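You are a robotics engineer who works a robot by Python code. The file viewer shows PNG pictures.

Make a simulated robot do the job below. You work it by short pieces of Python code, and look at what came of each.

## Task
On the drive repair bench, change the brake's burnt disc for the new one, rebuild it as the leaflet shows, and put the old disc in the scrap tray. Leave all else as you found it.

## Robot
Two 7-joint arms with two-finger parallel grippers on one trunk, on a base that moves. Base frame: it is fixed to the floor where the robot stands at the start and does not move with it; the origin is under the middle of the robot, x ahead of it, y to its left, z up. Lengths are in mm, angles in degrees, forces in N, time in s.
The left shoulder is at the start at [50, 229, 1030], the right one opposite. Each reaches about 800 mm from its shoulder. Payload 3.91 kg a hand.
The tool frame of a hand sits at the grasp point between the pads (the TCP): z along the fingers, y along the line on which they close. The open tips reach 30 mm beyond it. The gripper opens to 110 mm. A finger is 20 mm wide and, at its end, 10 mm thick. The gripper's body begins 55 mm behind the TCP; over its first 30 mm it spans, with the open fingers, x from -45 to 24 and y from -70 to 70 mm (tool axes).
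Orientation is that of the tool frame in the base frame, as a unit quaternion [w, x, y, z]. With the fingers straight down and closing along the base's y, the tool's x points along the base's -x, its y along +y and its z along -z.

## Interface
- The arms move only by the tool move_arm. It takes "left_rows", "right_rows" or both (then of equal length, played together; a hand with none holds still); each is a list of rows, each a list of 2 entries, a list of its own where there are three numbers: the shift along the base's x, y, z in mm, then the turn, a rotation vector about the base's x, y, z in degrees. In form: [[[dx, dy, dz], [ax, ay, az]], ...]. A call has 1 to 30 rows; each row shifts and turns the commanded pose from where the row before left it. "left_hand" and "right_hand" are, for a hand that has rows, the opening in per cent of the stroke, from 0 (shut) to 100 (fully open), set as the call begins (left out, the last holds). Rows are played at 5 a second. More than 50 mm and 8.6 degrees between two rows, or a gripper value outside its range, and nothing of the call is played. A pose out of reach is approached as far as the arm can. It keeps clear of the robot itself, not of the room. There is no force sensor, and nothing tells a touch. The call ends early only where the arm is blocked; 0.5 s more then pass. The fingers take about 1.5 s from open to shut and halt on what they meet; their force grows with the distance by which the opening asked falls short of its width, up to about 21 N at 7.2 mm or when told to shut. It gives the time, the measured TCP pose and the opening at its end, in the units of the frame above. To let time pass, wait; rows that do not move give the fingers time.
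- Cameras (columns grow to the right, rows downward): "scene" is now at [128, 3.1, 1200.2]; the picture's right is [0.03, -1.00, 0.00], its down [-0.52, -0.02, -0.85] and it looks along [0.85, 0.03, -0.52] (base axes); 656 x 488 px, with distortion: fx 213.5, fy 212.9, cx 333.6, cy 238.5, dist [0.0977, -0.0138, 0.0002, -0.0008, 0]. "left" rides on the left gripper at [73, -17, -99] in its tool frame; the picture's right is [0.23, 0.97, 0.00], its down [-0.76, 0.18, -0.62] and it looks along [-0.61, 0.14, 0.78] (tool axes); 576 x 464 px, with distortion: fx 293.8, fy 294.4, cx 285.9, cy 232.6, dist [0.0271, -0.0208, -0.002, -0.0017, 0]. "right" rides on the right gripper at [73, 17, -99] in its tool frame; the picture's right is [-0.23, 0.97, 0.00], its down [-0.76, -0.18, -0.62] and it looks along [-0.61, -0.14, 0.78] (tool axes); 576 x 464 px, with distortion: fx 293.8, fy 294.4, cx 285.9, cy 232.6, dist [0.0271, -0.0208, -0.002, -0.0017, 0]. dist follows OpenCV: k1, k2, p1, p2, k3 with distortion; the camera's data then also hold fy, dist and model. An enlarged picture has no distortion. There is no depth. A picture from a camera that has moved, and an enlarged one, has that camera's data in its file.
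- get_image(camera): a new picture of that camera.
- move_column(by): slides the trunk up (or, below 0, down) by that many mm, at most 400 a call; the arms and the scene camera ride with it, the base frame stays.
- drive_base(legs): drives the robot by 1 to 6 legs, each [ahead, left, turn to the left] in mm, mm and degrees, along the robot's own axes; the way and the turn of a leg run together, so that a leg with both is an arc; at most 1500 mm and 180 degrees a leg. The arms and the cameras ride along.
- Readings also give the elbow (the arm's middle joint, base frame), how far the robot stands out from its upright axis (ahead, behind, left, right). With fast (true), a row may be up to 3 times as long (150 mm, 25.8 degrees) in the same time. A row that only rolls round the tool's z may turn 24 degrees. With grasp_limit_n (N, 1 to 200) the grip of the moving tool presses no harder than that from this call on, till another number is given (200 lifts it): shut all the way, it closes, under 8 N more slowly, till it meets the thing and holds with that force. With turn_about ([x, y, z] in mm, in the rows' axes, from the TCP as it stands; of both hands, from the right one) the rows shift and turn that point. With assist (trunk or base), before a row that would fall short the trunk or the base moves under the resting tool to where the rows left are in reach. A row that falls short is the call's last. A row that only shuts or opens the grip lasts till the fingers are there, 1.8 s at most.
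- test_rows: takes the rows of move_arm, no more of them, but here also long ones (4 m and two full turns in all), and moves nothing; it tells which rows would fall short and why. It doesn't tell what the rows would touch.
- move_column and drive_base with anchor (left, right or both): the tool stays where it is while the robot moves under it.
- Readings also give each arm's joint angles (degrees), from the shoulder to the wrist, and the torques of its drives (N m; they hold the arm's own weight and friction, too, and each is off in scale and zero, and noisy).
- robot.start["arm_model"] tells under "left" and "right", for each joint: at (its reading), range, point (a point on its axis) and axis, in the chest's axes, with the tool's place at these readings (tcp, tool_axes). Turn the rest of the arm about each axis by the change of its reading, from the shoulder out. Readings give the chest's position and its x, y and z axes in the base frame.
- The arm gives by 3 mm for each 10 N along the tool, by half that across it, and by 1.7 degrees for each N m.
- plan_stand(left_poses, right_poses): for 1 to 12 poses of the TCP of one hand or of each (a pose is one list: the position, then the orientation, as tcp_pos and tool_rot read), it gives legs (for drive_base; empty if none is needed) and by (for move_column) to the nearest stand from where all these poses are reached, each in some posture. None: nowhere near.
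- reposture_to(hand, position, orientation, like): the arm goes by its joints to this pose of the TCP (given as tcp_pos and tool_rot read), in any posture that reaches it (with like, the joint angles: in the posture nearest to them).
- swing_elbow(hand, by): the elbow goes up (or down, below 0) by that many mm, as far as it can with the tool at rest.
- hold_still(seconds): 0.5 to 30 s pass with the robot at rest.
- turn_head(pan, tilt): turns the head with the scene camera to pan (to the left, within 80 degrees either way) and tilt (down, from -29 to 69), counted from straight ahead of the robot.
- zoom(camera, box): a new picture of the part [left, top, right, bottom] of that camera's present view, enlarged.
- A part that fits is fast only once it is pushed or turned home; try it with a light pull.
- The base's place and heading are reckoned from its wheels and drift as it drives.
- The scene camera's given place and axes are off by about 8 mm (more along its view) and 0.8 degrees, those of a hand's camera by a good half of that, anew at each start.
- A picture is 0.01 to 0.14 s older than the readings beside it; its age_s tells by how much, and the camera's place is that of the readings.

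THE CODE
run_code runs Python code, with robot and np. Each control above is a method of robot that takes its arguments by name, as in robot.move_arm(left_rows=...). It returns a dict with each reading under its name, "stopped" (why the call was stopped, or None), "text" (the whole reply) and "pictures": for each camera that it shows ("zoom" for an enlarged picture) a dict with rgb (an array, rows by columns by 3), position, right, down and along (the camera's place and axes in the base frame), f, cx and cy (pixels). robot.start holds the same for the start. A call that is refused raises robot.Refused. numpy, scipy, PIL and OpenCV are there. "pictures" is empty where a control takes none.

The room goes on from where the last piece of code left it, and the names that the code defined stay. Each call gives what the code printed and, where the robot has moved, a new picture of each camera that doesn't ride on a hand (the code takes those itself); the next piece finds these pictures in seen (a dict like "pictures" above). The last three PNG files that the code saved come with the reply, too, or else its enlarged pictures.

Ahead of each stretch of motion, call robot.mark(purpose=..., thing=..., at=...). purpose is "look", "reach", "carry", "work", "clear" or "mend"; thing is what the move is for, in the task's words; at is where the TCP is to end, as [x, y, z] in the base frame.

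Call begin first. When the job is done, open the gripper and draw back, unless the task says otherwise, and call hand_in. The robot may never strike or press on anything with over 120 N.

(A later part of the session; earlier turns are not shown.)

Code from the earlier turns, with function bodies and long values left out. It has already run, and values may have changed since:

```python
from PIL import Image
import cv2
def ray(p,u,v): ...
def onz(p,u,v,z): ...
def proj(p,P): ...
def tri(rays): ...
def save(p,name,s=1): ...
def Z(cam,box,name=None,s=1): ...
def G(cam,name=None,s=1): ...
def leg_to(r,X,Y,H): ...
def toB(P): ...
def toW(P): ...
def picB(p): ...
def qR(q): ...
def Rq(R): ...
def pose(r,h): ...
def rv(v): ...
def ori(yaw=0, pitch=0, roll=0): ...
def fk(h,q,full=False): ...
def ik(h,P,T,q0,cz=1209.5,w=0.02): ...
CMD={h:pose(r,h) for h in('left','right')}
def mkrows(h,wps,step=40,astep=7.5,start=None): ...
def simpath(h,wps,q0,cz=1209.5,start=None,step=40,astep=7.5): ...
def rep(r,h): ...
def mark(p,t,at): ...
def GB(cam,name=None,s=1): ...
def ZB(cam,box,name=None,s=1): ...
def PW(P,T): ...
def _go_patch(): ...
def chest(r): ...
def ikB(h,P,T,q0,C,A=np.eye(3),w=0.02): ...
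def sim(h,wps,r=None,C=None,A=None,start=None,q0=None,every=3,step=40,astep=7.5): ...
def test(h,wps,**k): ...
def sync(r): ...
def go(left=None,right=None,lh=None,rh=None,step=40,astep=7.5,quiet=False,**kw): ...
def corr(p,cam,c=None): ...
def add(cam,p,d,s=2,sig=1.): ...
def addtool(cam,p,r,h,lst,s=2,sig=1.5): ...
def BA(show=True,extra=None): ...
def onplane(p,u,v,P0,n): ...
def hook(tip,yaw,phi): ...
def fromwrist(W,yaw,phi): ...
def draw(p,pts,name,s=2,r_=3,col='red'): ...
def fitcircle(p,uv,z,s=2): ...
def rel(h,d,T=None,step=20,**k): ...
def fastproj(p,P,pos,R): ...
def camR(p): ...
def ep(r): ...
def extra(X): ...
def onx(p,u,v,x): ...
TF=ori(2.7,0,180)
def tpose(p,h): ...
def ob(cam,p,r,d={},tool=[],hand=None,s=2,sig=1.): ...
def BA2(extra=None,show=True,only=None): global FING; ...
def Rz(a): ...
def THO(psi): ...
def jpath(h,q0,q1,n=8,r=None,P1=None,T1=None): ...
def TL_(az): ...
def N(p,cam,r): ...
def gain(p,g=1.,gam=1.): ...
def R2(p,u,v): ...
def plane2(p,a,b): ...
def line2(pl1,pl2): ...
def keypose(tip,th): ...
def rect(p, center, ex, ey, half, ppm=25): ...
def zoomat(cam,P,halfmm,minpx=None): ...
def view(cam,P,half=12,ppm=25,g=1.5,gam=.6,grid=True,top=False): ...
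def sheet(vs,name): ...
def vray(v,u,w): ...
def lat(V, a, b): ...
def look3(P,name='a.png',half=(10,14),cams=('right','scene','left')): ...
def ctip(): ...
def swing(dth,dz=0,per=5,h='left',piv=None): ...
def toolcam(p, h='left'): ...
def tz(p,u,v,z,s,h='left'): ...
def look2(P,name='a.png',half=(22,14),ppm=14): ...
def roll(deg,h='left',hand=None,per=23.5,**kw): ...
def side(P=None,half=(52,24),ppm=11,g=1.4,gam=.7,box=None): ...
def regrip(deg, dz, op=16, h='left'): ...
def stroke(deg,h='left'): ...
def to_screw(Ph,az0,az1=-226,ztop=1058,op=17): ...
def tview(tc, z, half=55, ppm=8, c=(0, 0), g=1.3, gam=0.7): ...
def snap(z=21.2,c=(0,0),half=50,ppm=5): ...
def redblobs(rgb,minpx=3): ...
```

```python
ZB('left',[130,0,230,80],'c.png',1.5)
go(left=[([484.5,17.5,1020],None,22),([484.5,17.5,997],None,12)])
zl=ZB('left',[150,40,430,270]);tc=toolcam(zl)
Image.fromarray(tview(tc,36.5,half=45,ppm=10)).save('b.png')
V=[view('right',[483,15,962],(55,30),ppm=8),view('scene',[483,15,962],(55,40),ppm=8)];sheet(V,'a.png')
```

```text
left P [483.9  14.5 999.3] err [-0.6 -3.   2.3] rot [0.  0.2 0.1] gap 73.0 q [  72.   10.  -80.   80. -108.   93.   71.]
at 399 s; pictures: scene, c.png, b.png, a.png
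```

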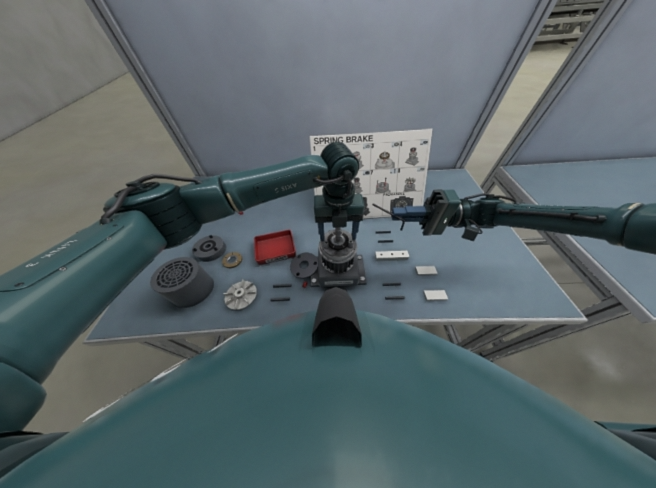

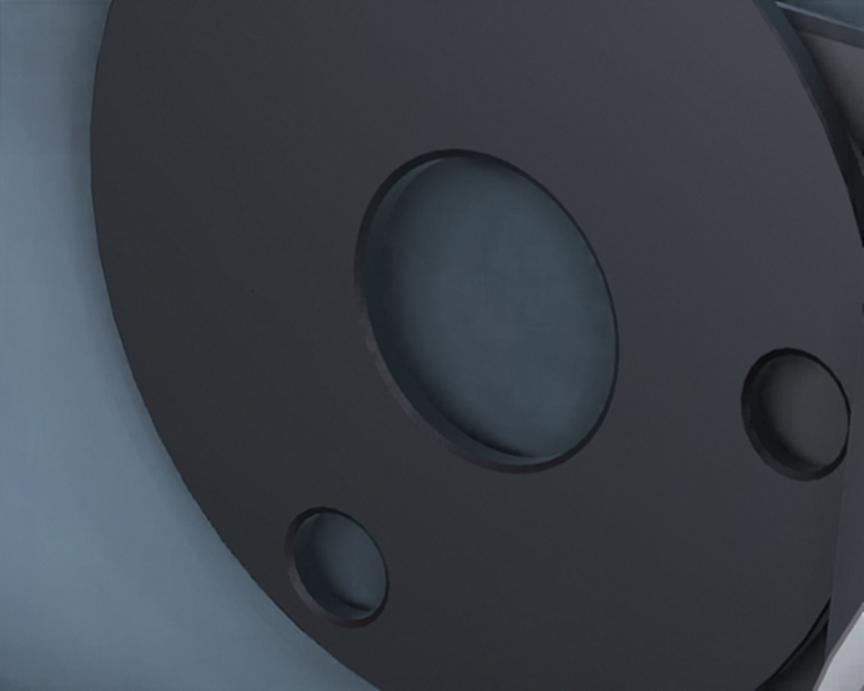

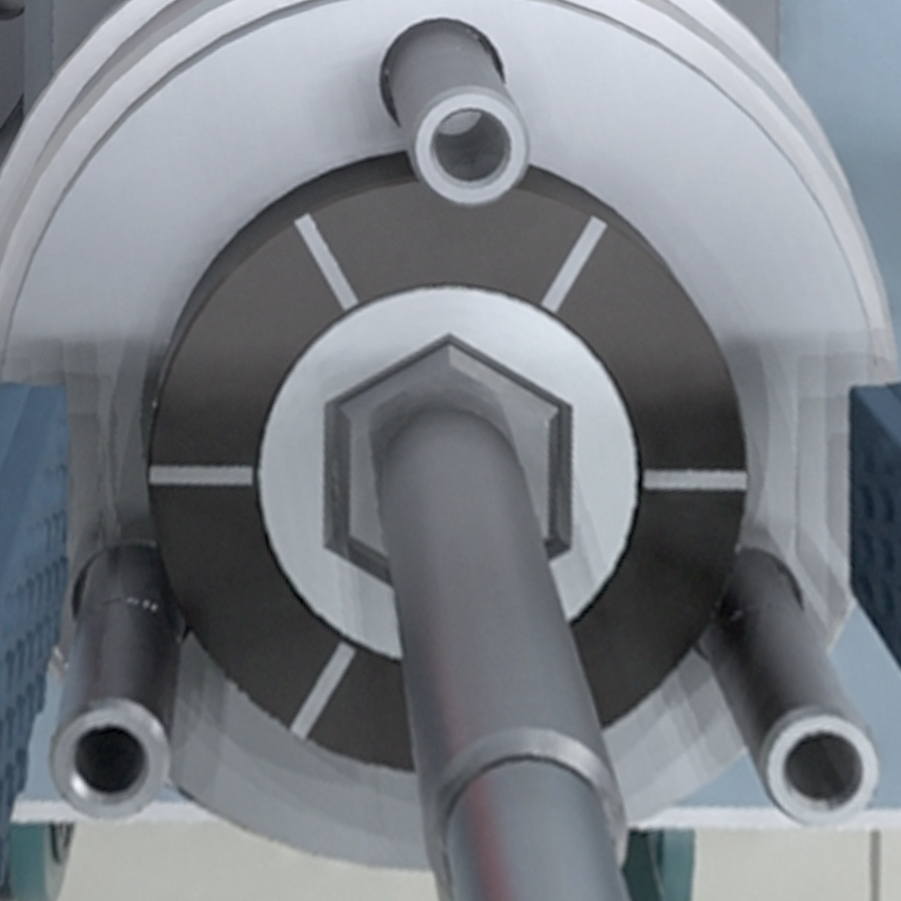

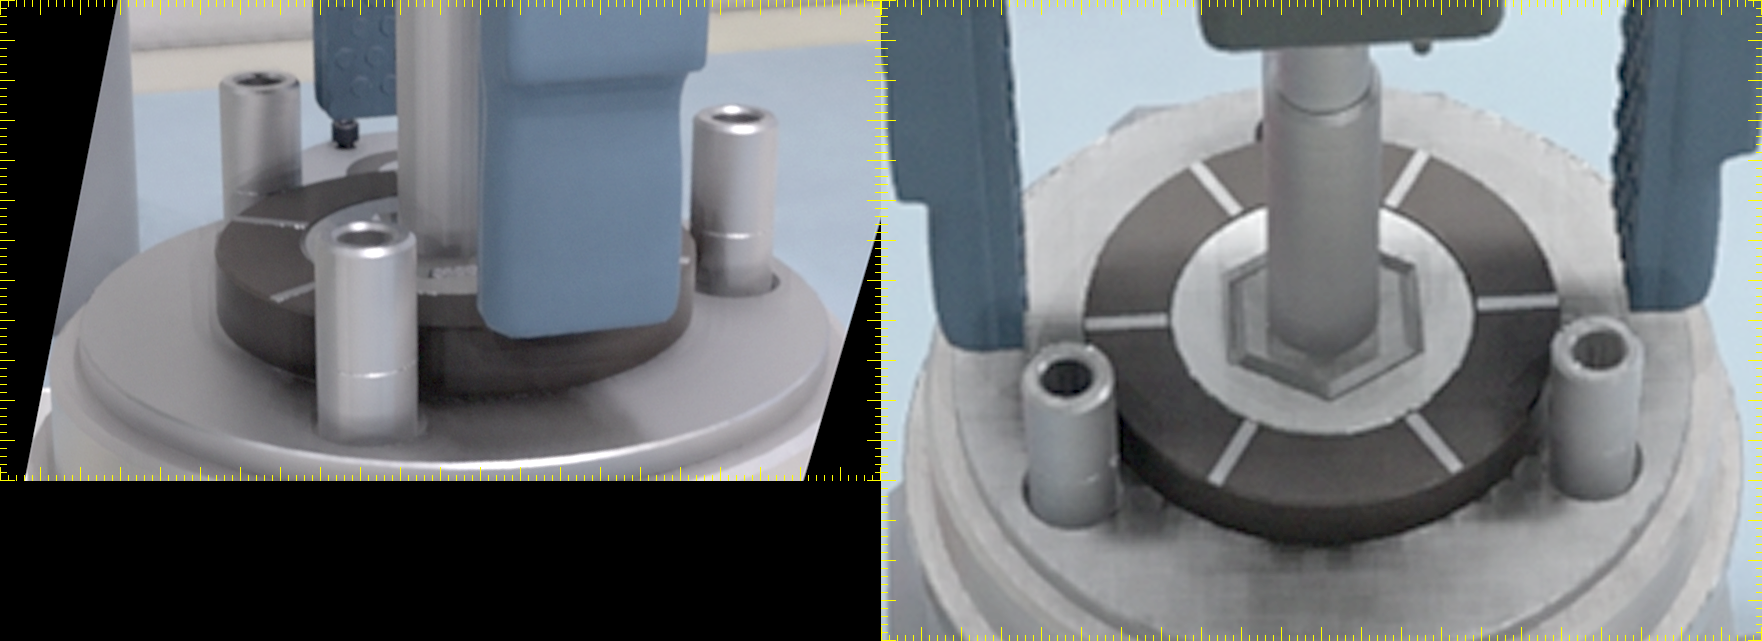

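```python
HUB=dict(img=zl,cmd=CMD['left'][0].copy())
T=CMD['left'][1];d=T@np.array([-2.7,-0.2,0])
go(left=[(CMD['left'][0]+d+[0,0,-4],None,5),(CMD['left'][0]+d+[0,0,-14.2],None,5)])
r=go(left=[(None,None)],lh=42);print(r['left_joint torques'])
DISCP=CMD['left'][0].copy()
SV=[view('right',[483,15,962],(45,22),ppm=7)];TVW=[snap(22.1,half=42,ppm=7)]
mark('carry','burnt disc',[575,190,845])
for k in range(2):
    r=rel('left',[0,0,3.5]);print(r['left_joint torques'])
    SV.append(view('right',[483,15,962],(45,22),ppm=7));TVW.append(snap(22.1,half=42,ppm=7))
sheet(SV,'a.png');sheet(TVW,'b.png')
```

```text
left P [481.6  14.7 984. ] err [-0.2 -2.9  1.2] rot [0.  0.2 0.1] gap 73.0 q [  71.   10.  -81.   80. -109.   92.   71.]
left P [481.6  14.7 984. ] err [-0.2 -2.9  1.2] rot [0.  0.2 0.1] gap 58.6 q [  71.   10.  -81.   80. -109.   92.   71.]
[16.56, -0.3, 4.8, 2.29, 0.13, -0.07, 0.1]
left P [481.2  14.6 988.2] err [-0.6 -2.9  1.9] rot [0.  0.2 0.1] gap 58.6 q [  72.   10.  -81.   81. -109.   92.   71.]
[16.97, -0.32, 4.78, 2.06, 0.2, 0.04, 0.07]
left P [480.9  15.4 990.5] err [-0.9 -2.2  0.7] rot [0.  0.2 0.1] gap 58.6 q [  72.   10.  -81.   81. -109.   93.   72.]
[17.48, 0.37, 5.31, 2.14, 0.2, 0.1, 0.19]
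at 402 s; pictures: scene, a.png, b.png
```

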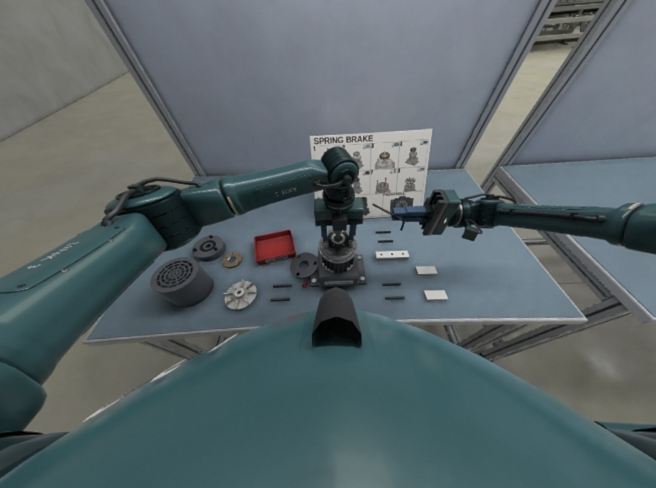

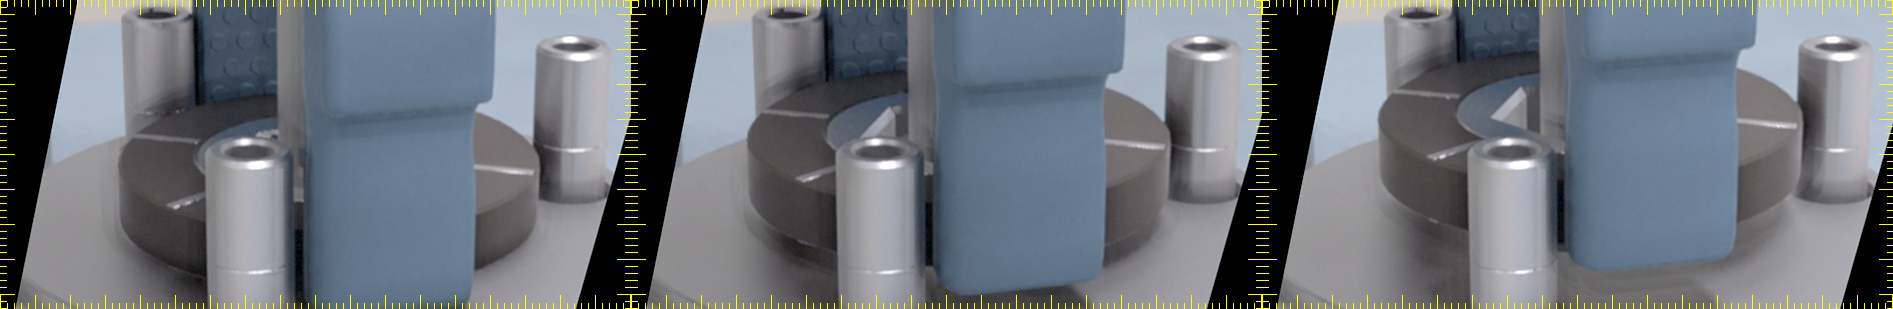

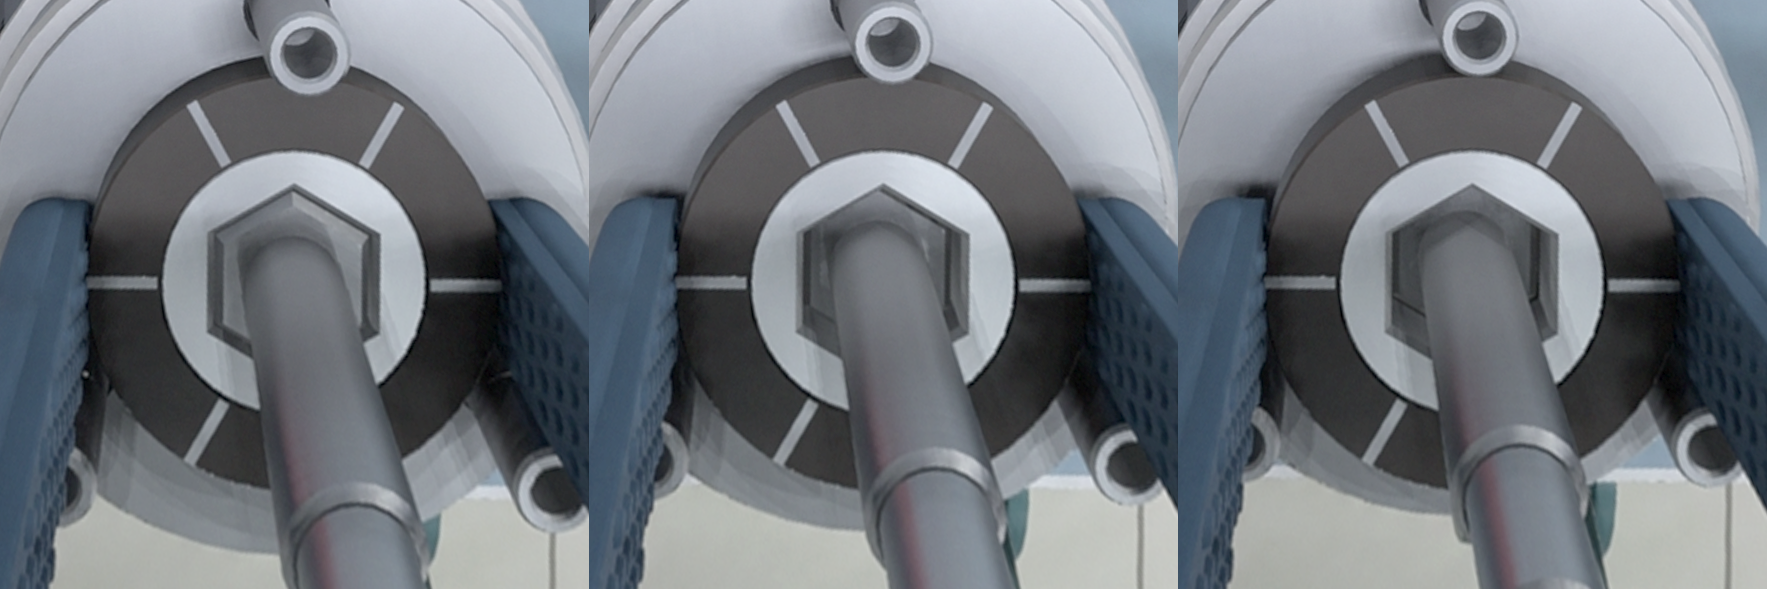

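```python
DISC7=dict(top=TVW,side=SV)
P=CMD['left'][0]
r=go(left=[(P+[0,0,8],None,4),(P+[0,0,24],None,8),(np.r_[P[:2],1062],None,14)])
TVW=[TVW[-1],snap(22.1,half=42,ppm=7)];sheet(TVW,'b.png')
V=[view('right',[483,15,1030],(45,22),ppm=7),view('scene',[483,15,960],(55,45),ppm=8)];sheet(V,'a.png')
```

```text
left P [ 480.6   16.  1063.7] err [-1.2 -1.6  1.7] rot [0.  0.2 0.1] gap 58.6 q [  78.   10.  -76.   83. -103.  100.   73.]
at 404 s; pictures: scene, b.png, a.png
```

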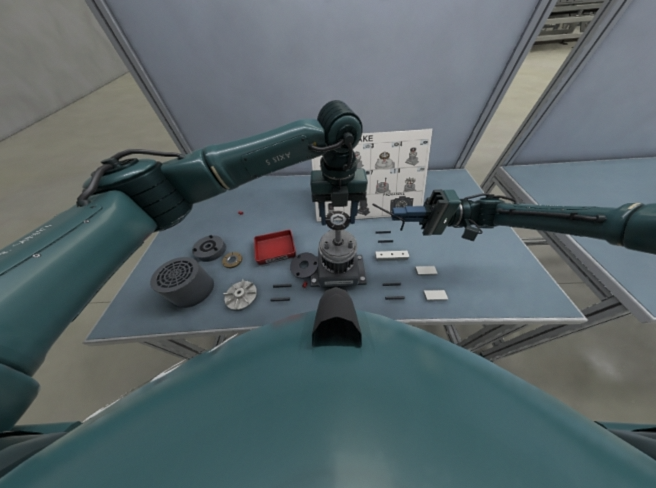

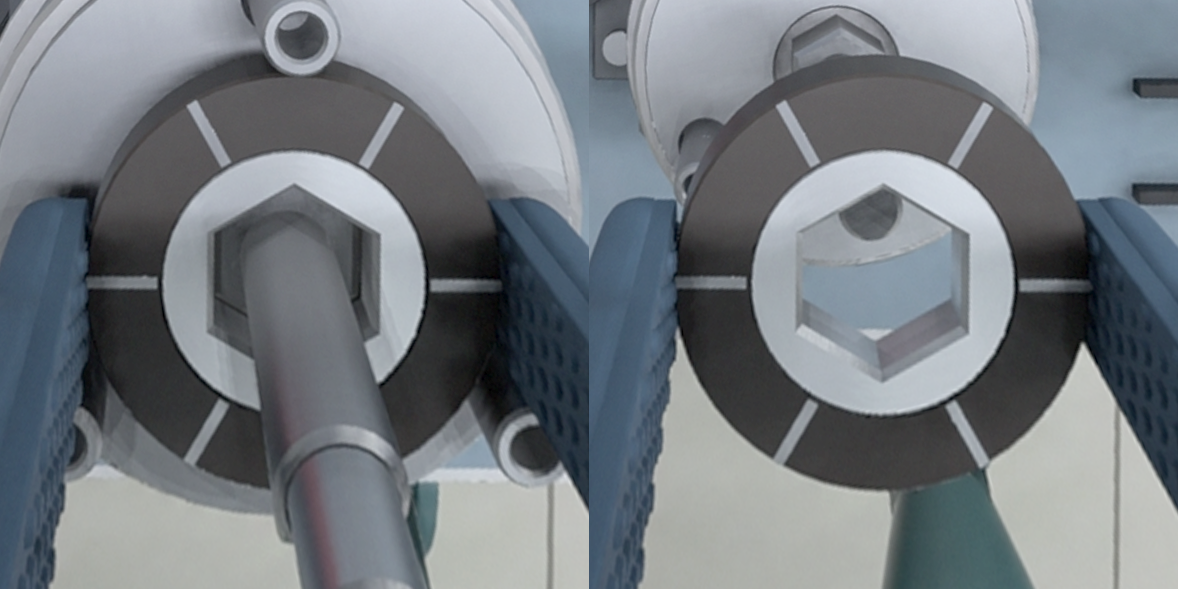

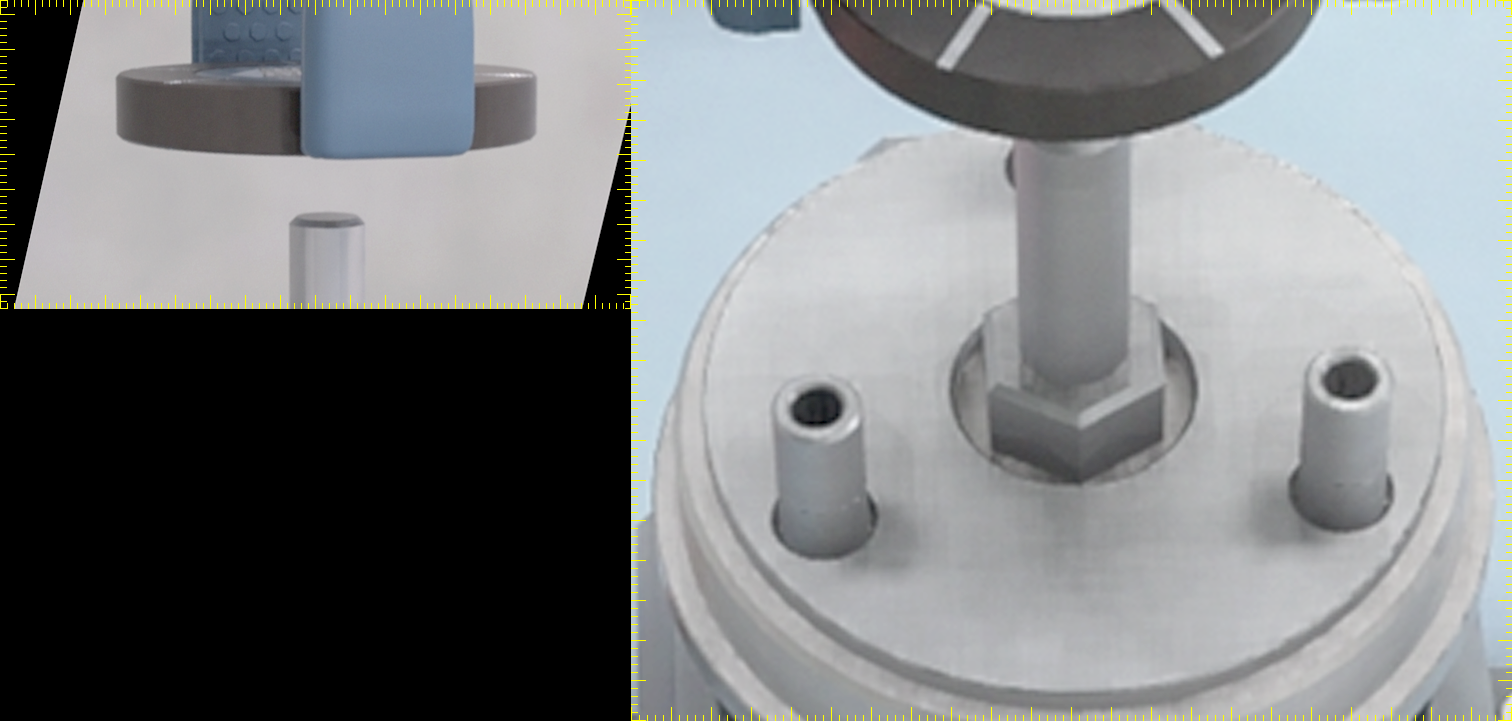

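```python
r=go(left=[([487,32,1066],None,8),([510,90,1055],None,20),([560,172,980],None,32),([575,190,920],None,30)])
g=GB('left','a.png',1.8)
ZB('left',[330,120,576,330],'b.png',1.8);
```

```text
left P [573.8 188.3 922.7] err [-1.2 -1.7  2.7] rot [0.  0.2 0.1] gap 58.6 q [  68.   24.  -80.   64. -108.   82.   42.]
at 408 s; pictures: scene, a.png, b.png
```

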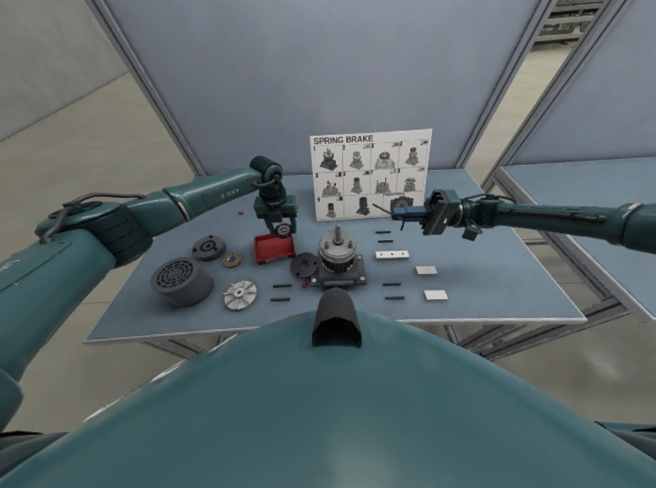

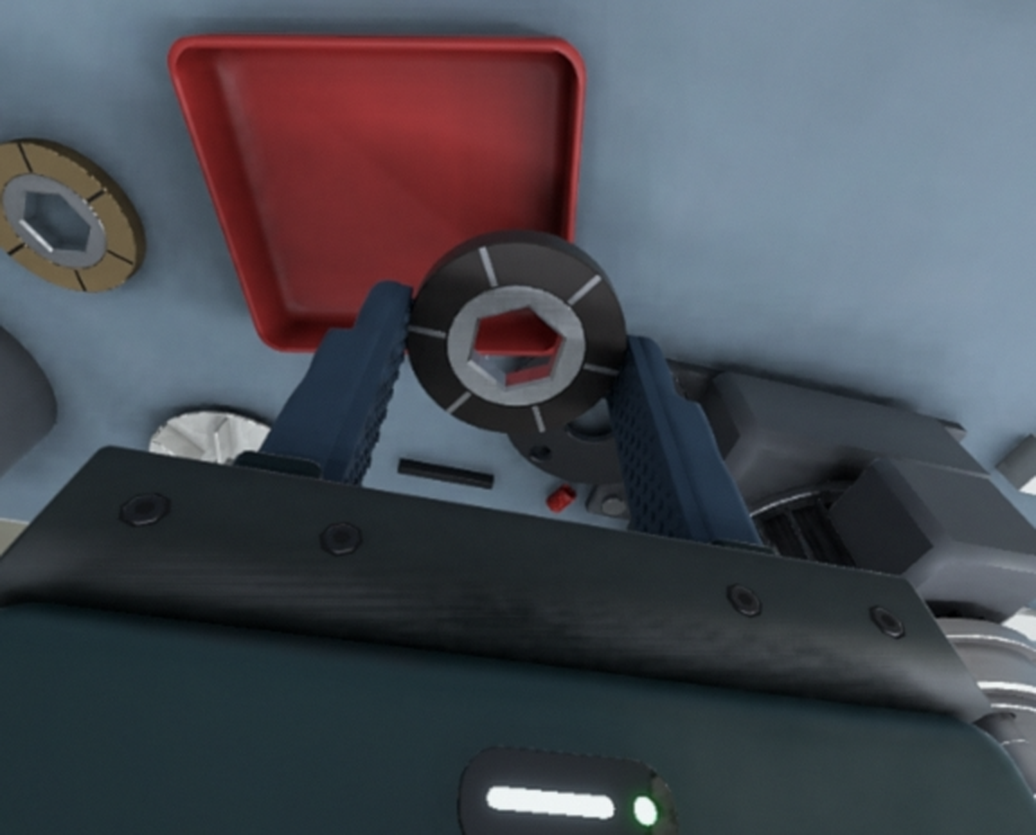

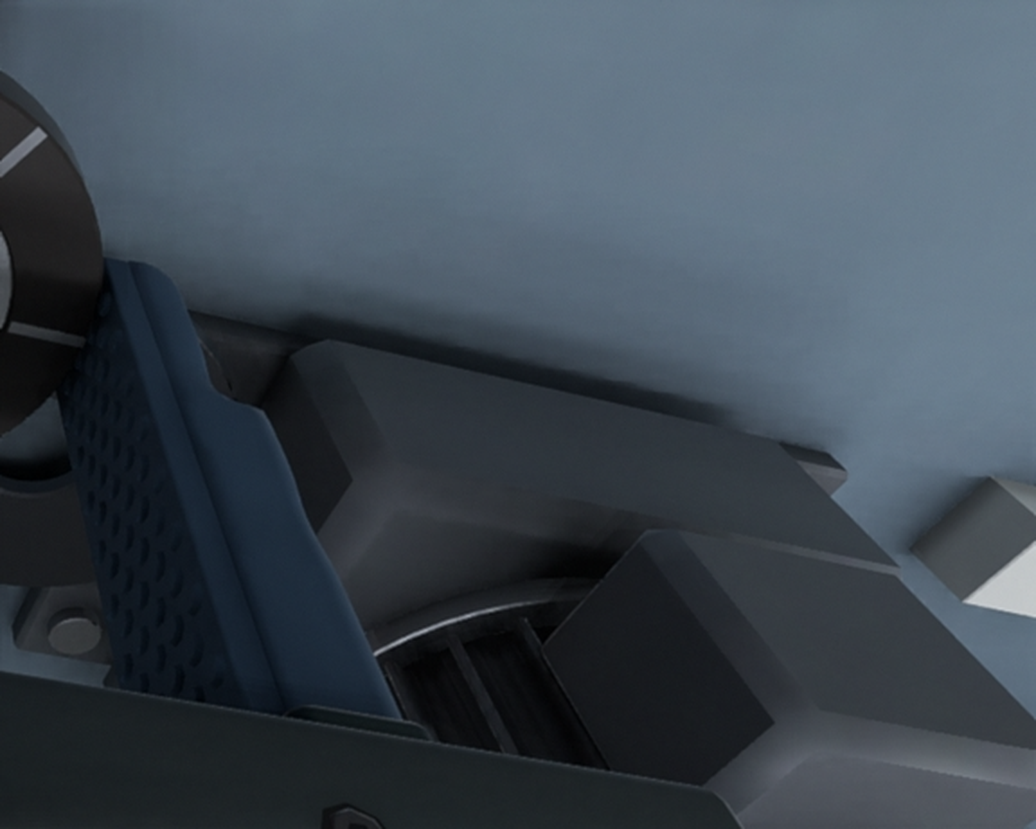

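```python
pc=corr(g,'left');s=1.8
for z in (820,827):
    print(z,[np.round(onz(pc,u/s,v/s,z)) for u,v in [(168,35),(588,40),(268,352)]])
ps=corr(ZB('scene',[240,215,320,275],'a.png',1.5),'scene')
Image.fromarray((np.clip(rect(pc,np.array([560,200,827.]),np.array([0,-1.,0]),np.array([1.,0,0]),110,4)/255*1.3,0,1)**.8*255).astype(np.uint8)).save('b.png')
```

```text
820 [array([607., 311., 820.]), array([642., 184., 820.]), array([496., 281., 820.])]
827 [array([608., 307., 827.]), array([643., 185., 827.]), array([501., 279., 827.])]
at 408 s; pictures: a.png, b.png
```

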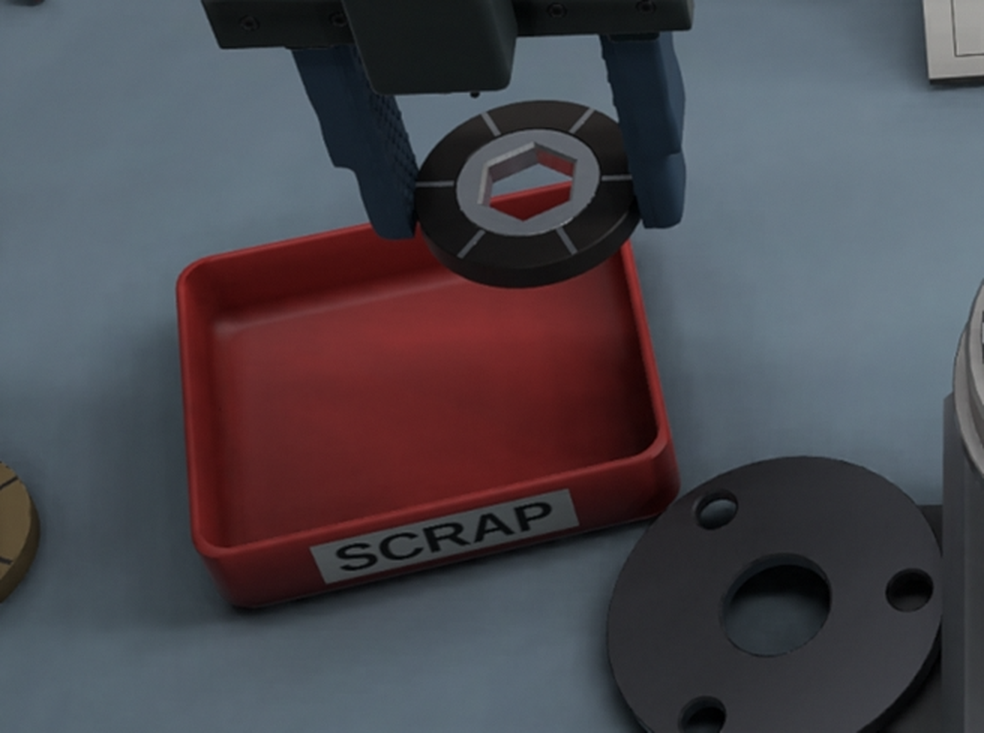

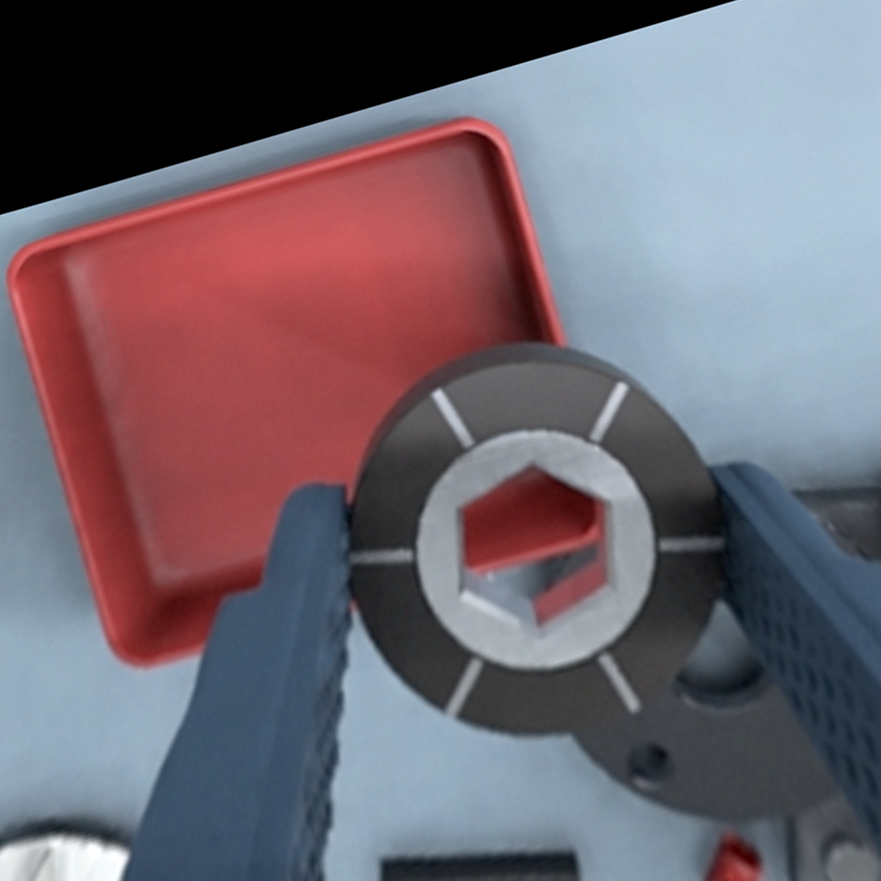

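```python
mark('carry','burnt disc',[572,232,833])
r=go(left=[([572,228,880],None,25),([572,232,850],None,15),([572,232,835],None,7)]);print(r['left_joint torques'])
V=[view('scene',[572,232,810],(70,45),ppm=7),snap(22.1,half=50,ppm=6)];sheet(V,'a.png')
```

```text
left P [571.3 230.6 835.1] err [-0.7 -1.4  0.1] rot [0.  0.2 0.1] gap 58.6 q [  61.   23.  -81.   52. -110.   72.   33.]
[18.34, 2.16, 3.28, 1.91, 0.13, -0.01, 0.06]
at 410 s; pictures: scene, a.png
```

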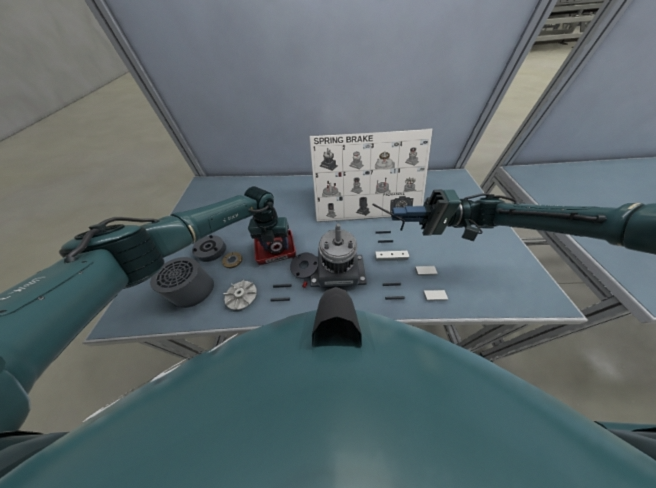

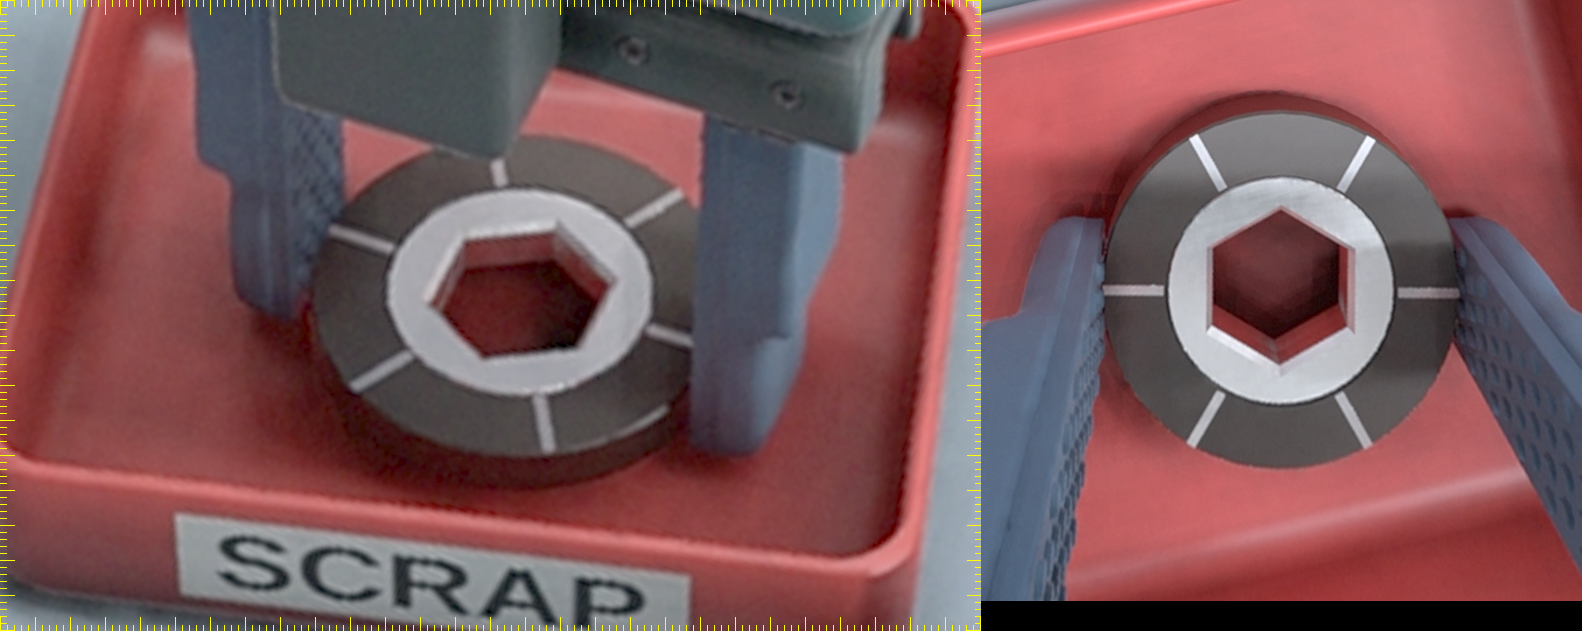

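```python
r=rel('left',[0,0,-1.5]);print(r['left_joint torques'])
mark('clear','burnt disc',[572,232,880])
go(left=[(None,None)],lh=68,quiet=True)
go(left=[([572,232,882],None,24)],quiet=True)
V=[view('scene',[523,364,811],45,ppm=10,top=True),dict(I=Image.fromarray((np.clip(rect(pc,np.array([523,364,811.]),np.array([0,-1.,0]),np.array([1.,0,0]),45,10)/255*1.3,0,1)**.8*255).astype(np.uint8)))];sheet(V,'a.png')
g2=GB('left','b.png',1.8)
```

```text
left P [572.4 229.  834.8] err [ 0.4 -3.   1.3] rot [0.  0.2 0.1] gap 58.6 q [  61.   23.  -81.   52. -110.   72.   33.]
[17.49, 1.22, 3.37, 1.62, 0.02, -0.17, 0.06]
at 412 s; pictures: scene, a.png, b.png
```

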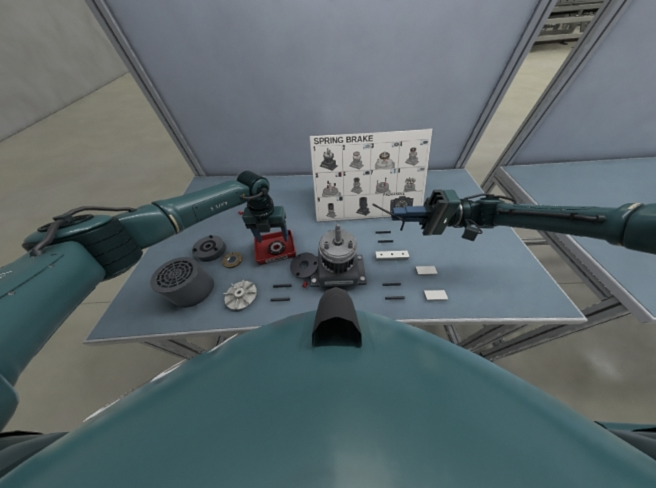

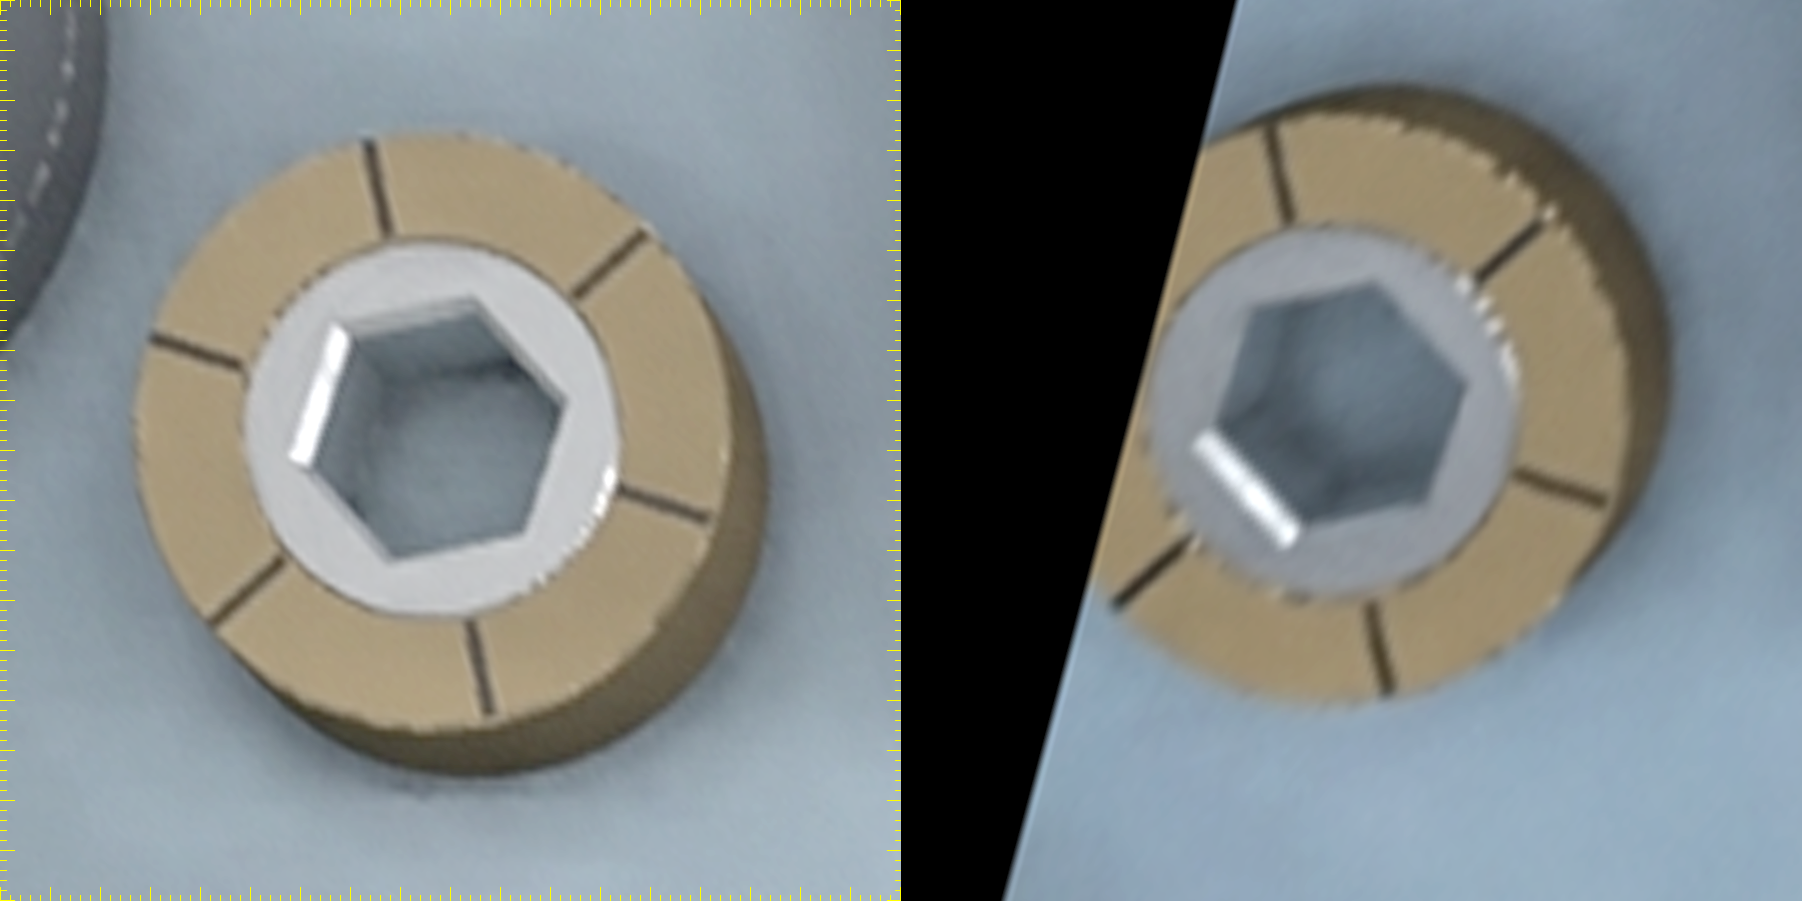

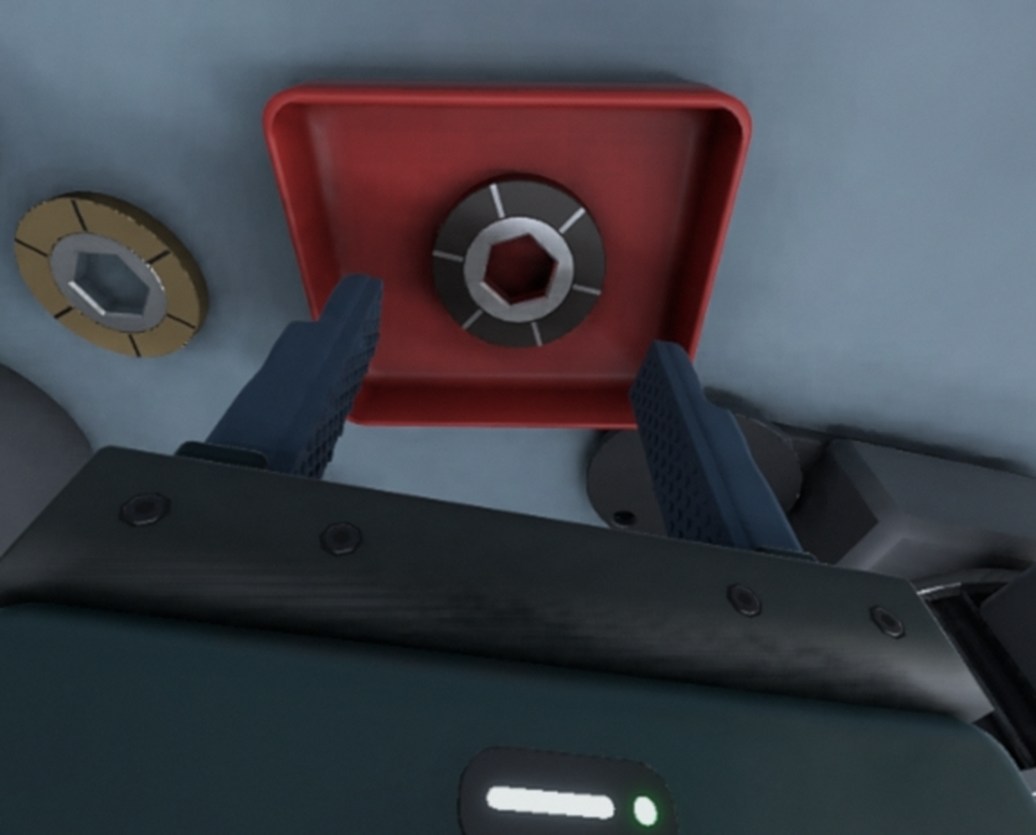

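```python
mark('reach','new disc',[525.5,368,830])
go(left=[([545,320,882],TL_(-50)),([525.5,368,868],TL_(-78)),([525.5,368,846],None,11)],astep=8.3)
zl=ZB('left',[170,60,410,260]);tc=toolcam(zl)
Image.fromarray(tview(tc,38,half=45,ppm=10)).save('b.png')
g3=GB('left','a.png',1.6)
```

```text
left P [525.  366.6 847.5] err [-0.5 -1.4  1.5] rot [ 0.2 -0.   0. ] gap 74.6 q [  61.   45.  -85.   67. -103.   68.  -55.]
at 415 s; pictures: scene, b.png, a.png
```

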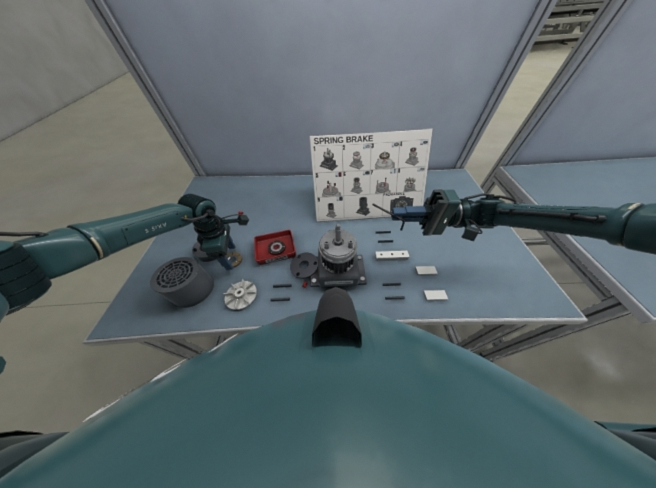

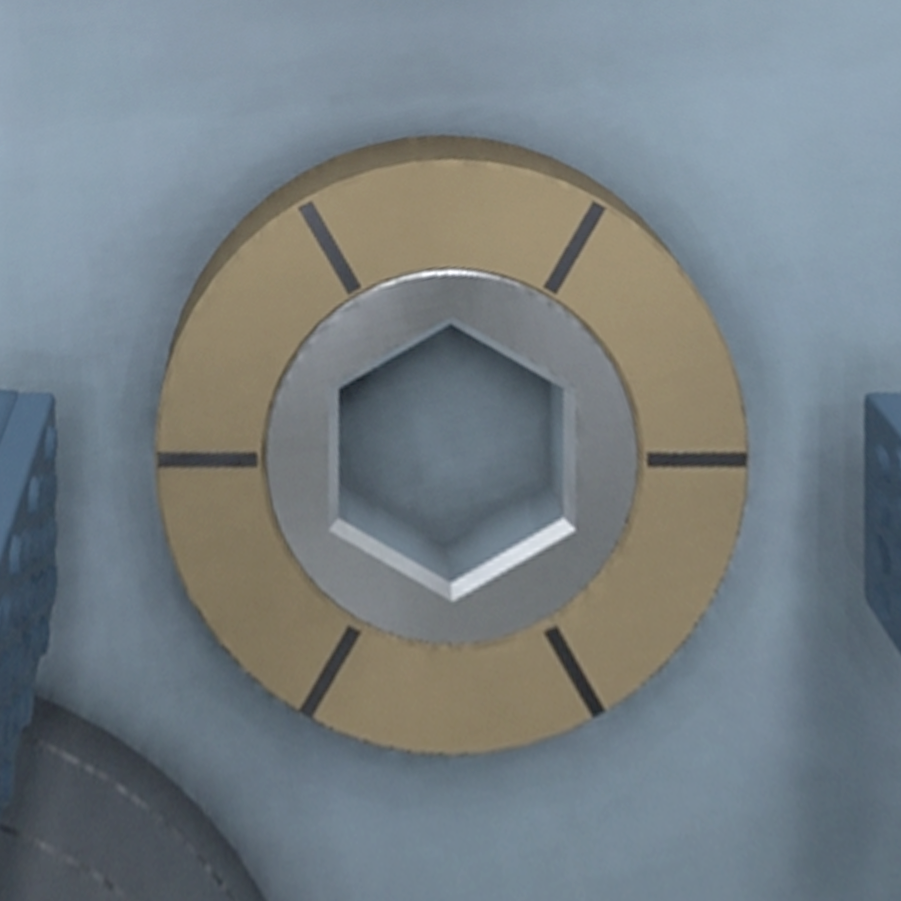

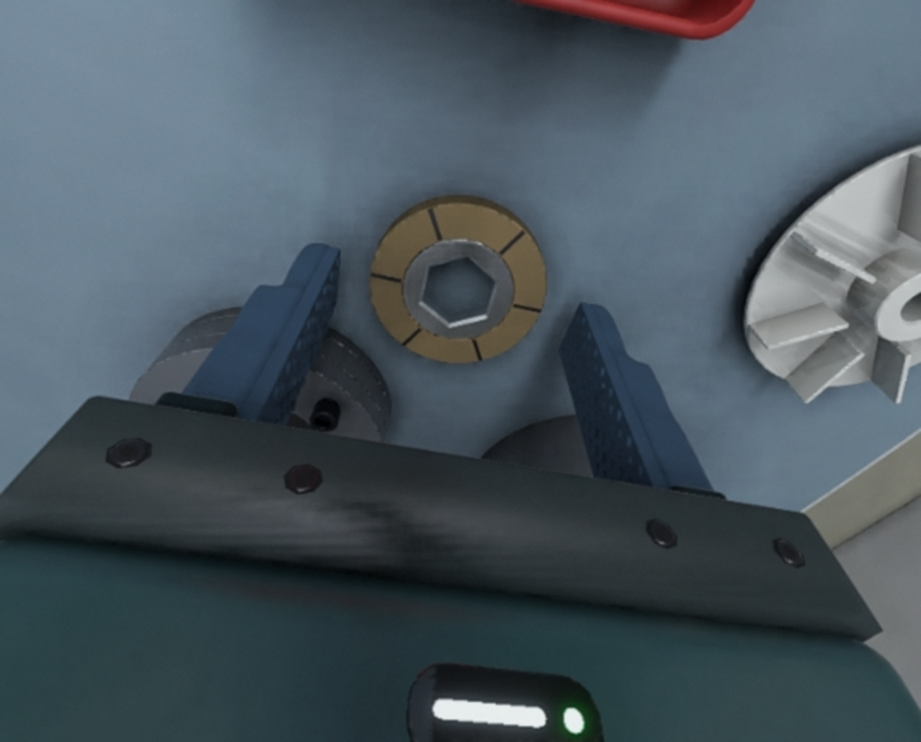

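```python
T=CMD['left'][1];d=T@np.array([-1.6,0.4,0])
r=go(left=[(CMD['left'][0]+d+[0,0,-9],None,9),(CMD['left'][0]+d+[0,0,-17.2],None,4.2)]);print(r['left_joint torques'])
r=go(left=[(None,None)],lh=42);print(r['left_joint torques']);BENCHCMD=CMD['left'][0].copy()
TVW=[snap(22.1,half=42,ppm=7)]
mark('carry','new disc',DISCP)
r=go(left=[(CMD['left'][0]+[0,0,8],None,4),(CMD['left'][0]+[0,0,30],None,11)])
TVW.append(snap(22.1,half=42,ppm=7));sheet(TVW,'b.png')
```

```text
left P [524.1 366.5 830.5] err [-0.7 -3.   1.7] rot [ 0.2 -0.   0. ] gap 74.6 q [  59.   44.  -85.   64. -104.   66.  -56.]
[14.75, 3.51, 3.63, 1.14, 0.28, -0.18, 0.06]
left P [524.2 366.4 830.4] err [-0.6 -3.1  1.6] rot [ 0.2 -0.   0. ] gap 58.7 q [  59.   44.  -85.   64. -104.   66.  -56.]
[14.72, 3.53, 4.12, 0.75, 0.14, 0.0, 0.09]
left P [523.7 366.9 860.3] err [-1.1 -2.6  1.5] rot [ 0.2 -0.   0. ] gap 58.7 q [  62.   46.  -84.   69. -103.   70.  -54.]
at 418 s; pictures: scene, b.png
```

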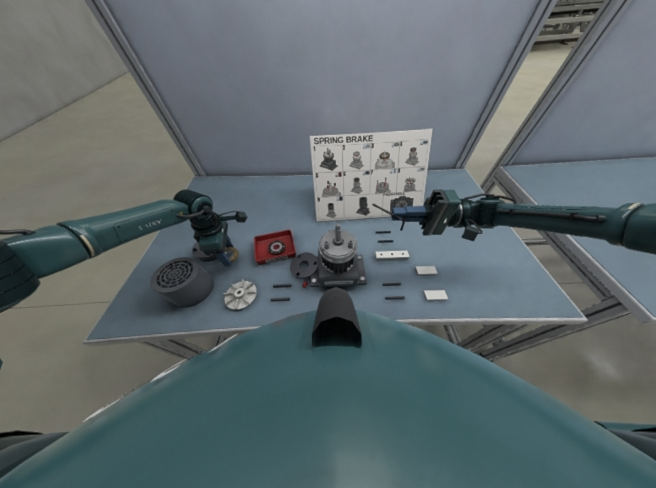

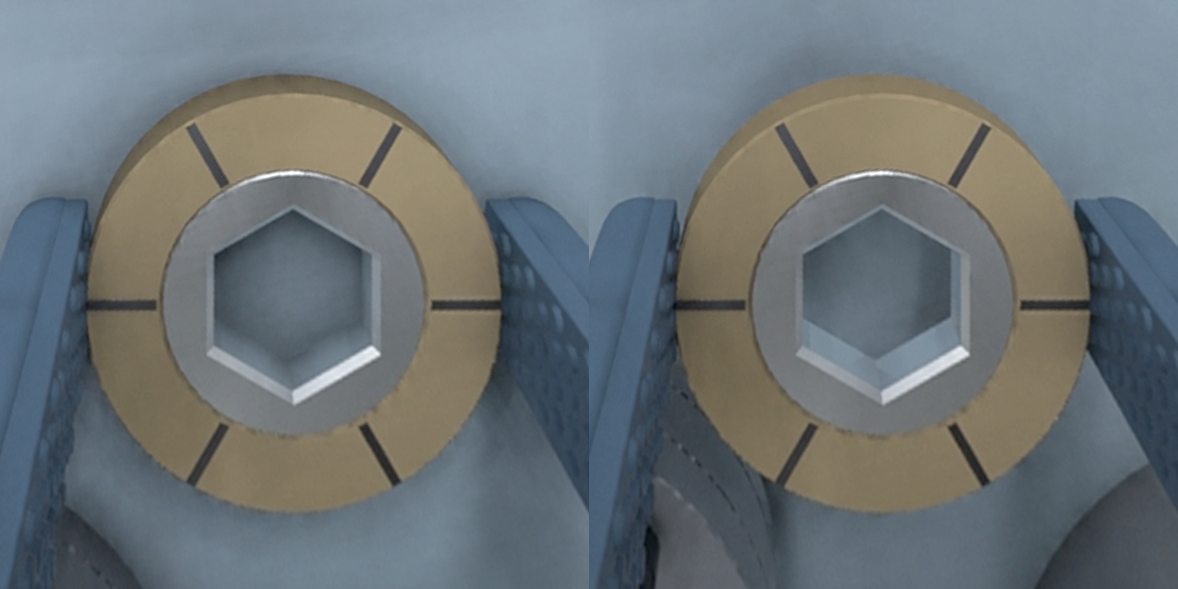

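```python
TD=TL_(2.25);NP=DISCP+TF@np.array([2.95,0,0]);print(NP)
mark('carry','new disc',NP)
r=go(left=[([522,340,930],TL_(-62),28),([500,150,1050],TL_(-14),34),([487,45,1068],TD,26),(np.r_[NP[:2],1064],TD,12),(np.r_[NP[:2],1058],TD,6)],astep=8)
TVW=[snap(22.1,half=42,ppm=7)];sheet(TVW,'b.png')
V=[view('right',[483,15,1022],(45,22),ppm=8),view('scene',[483,15,1022],(45,35),ppm=8)];sheet(V,'a.png')
```

```text
[484.7  17.7 982.8]
left P [ 484.4   14.6 1059. ] err [-0.3 -3.2  1. ] rot [-0.1  0.2 -0.1] gap 58.7 q [  78.   10.  -77.   82. -103.   99.   72.]
at 422 s; pictures: scene, b.png, a.png
```

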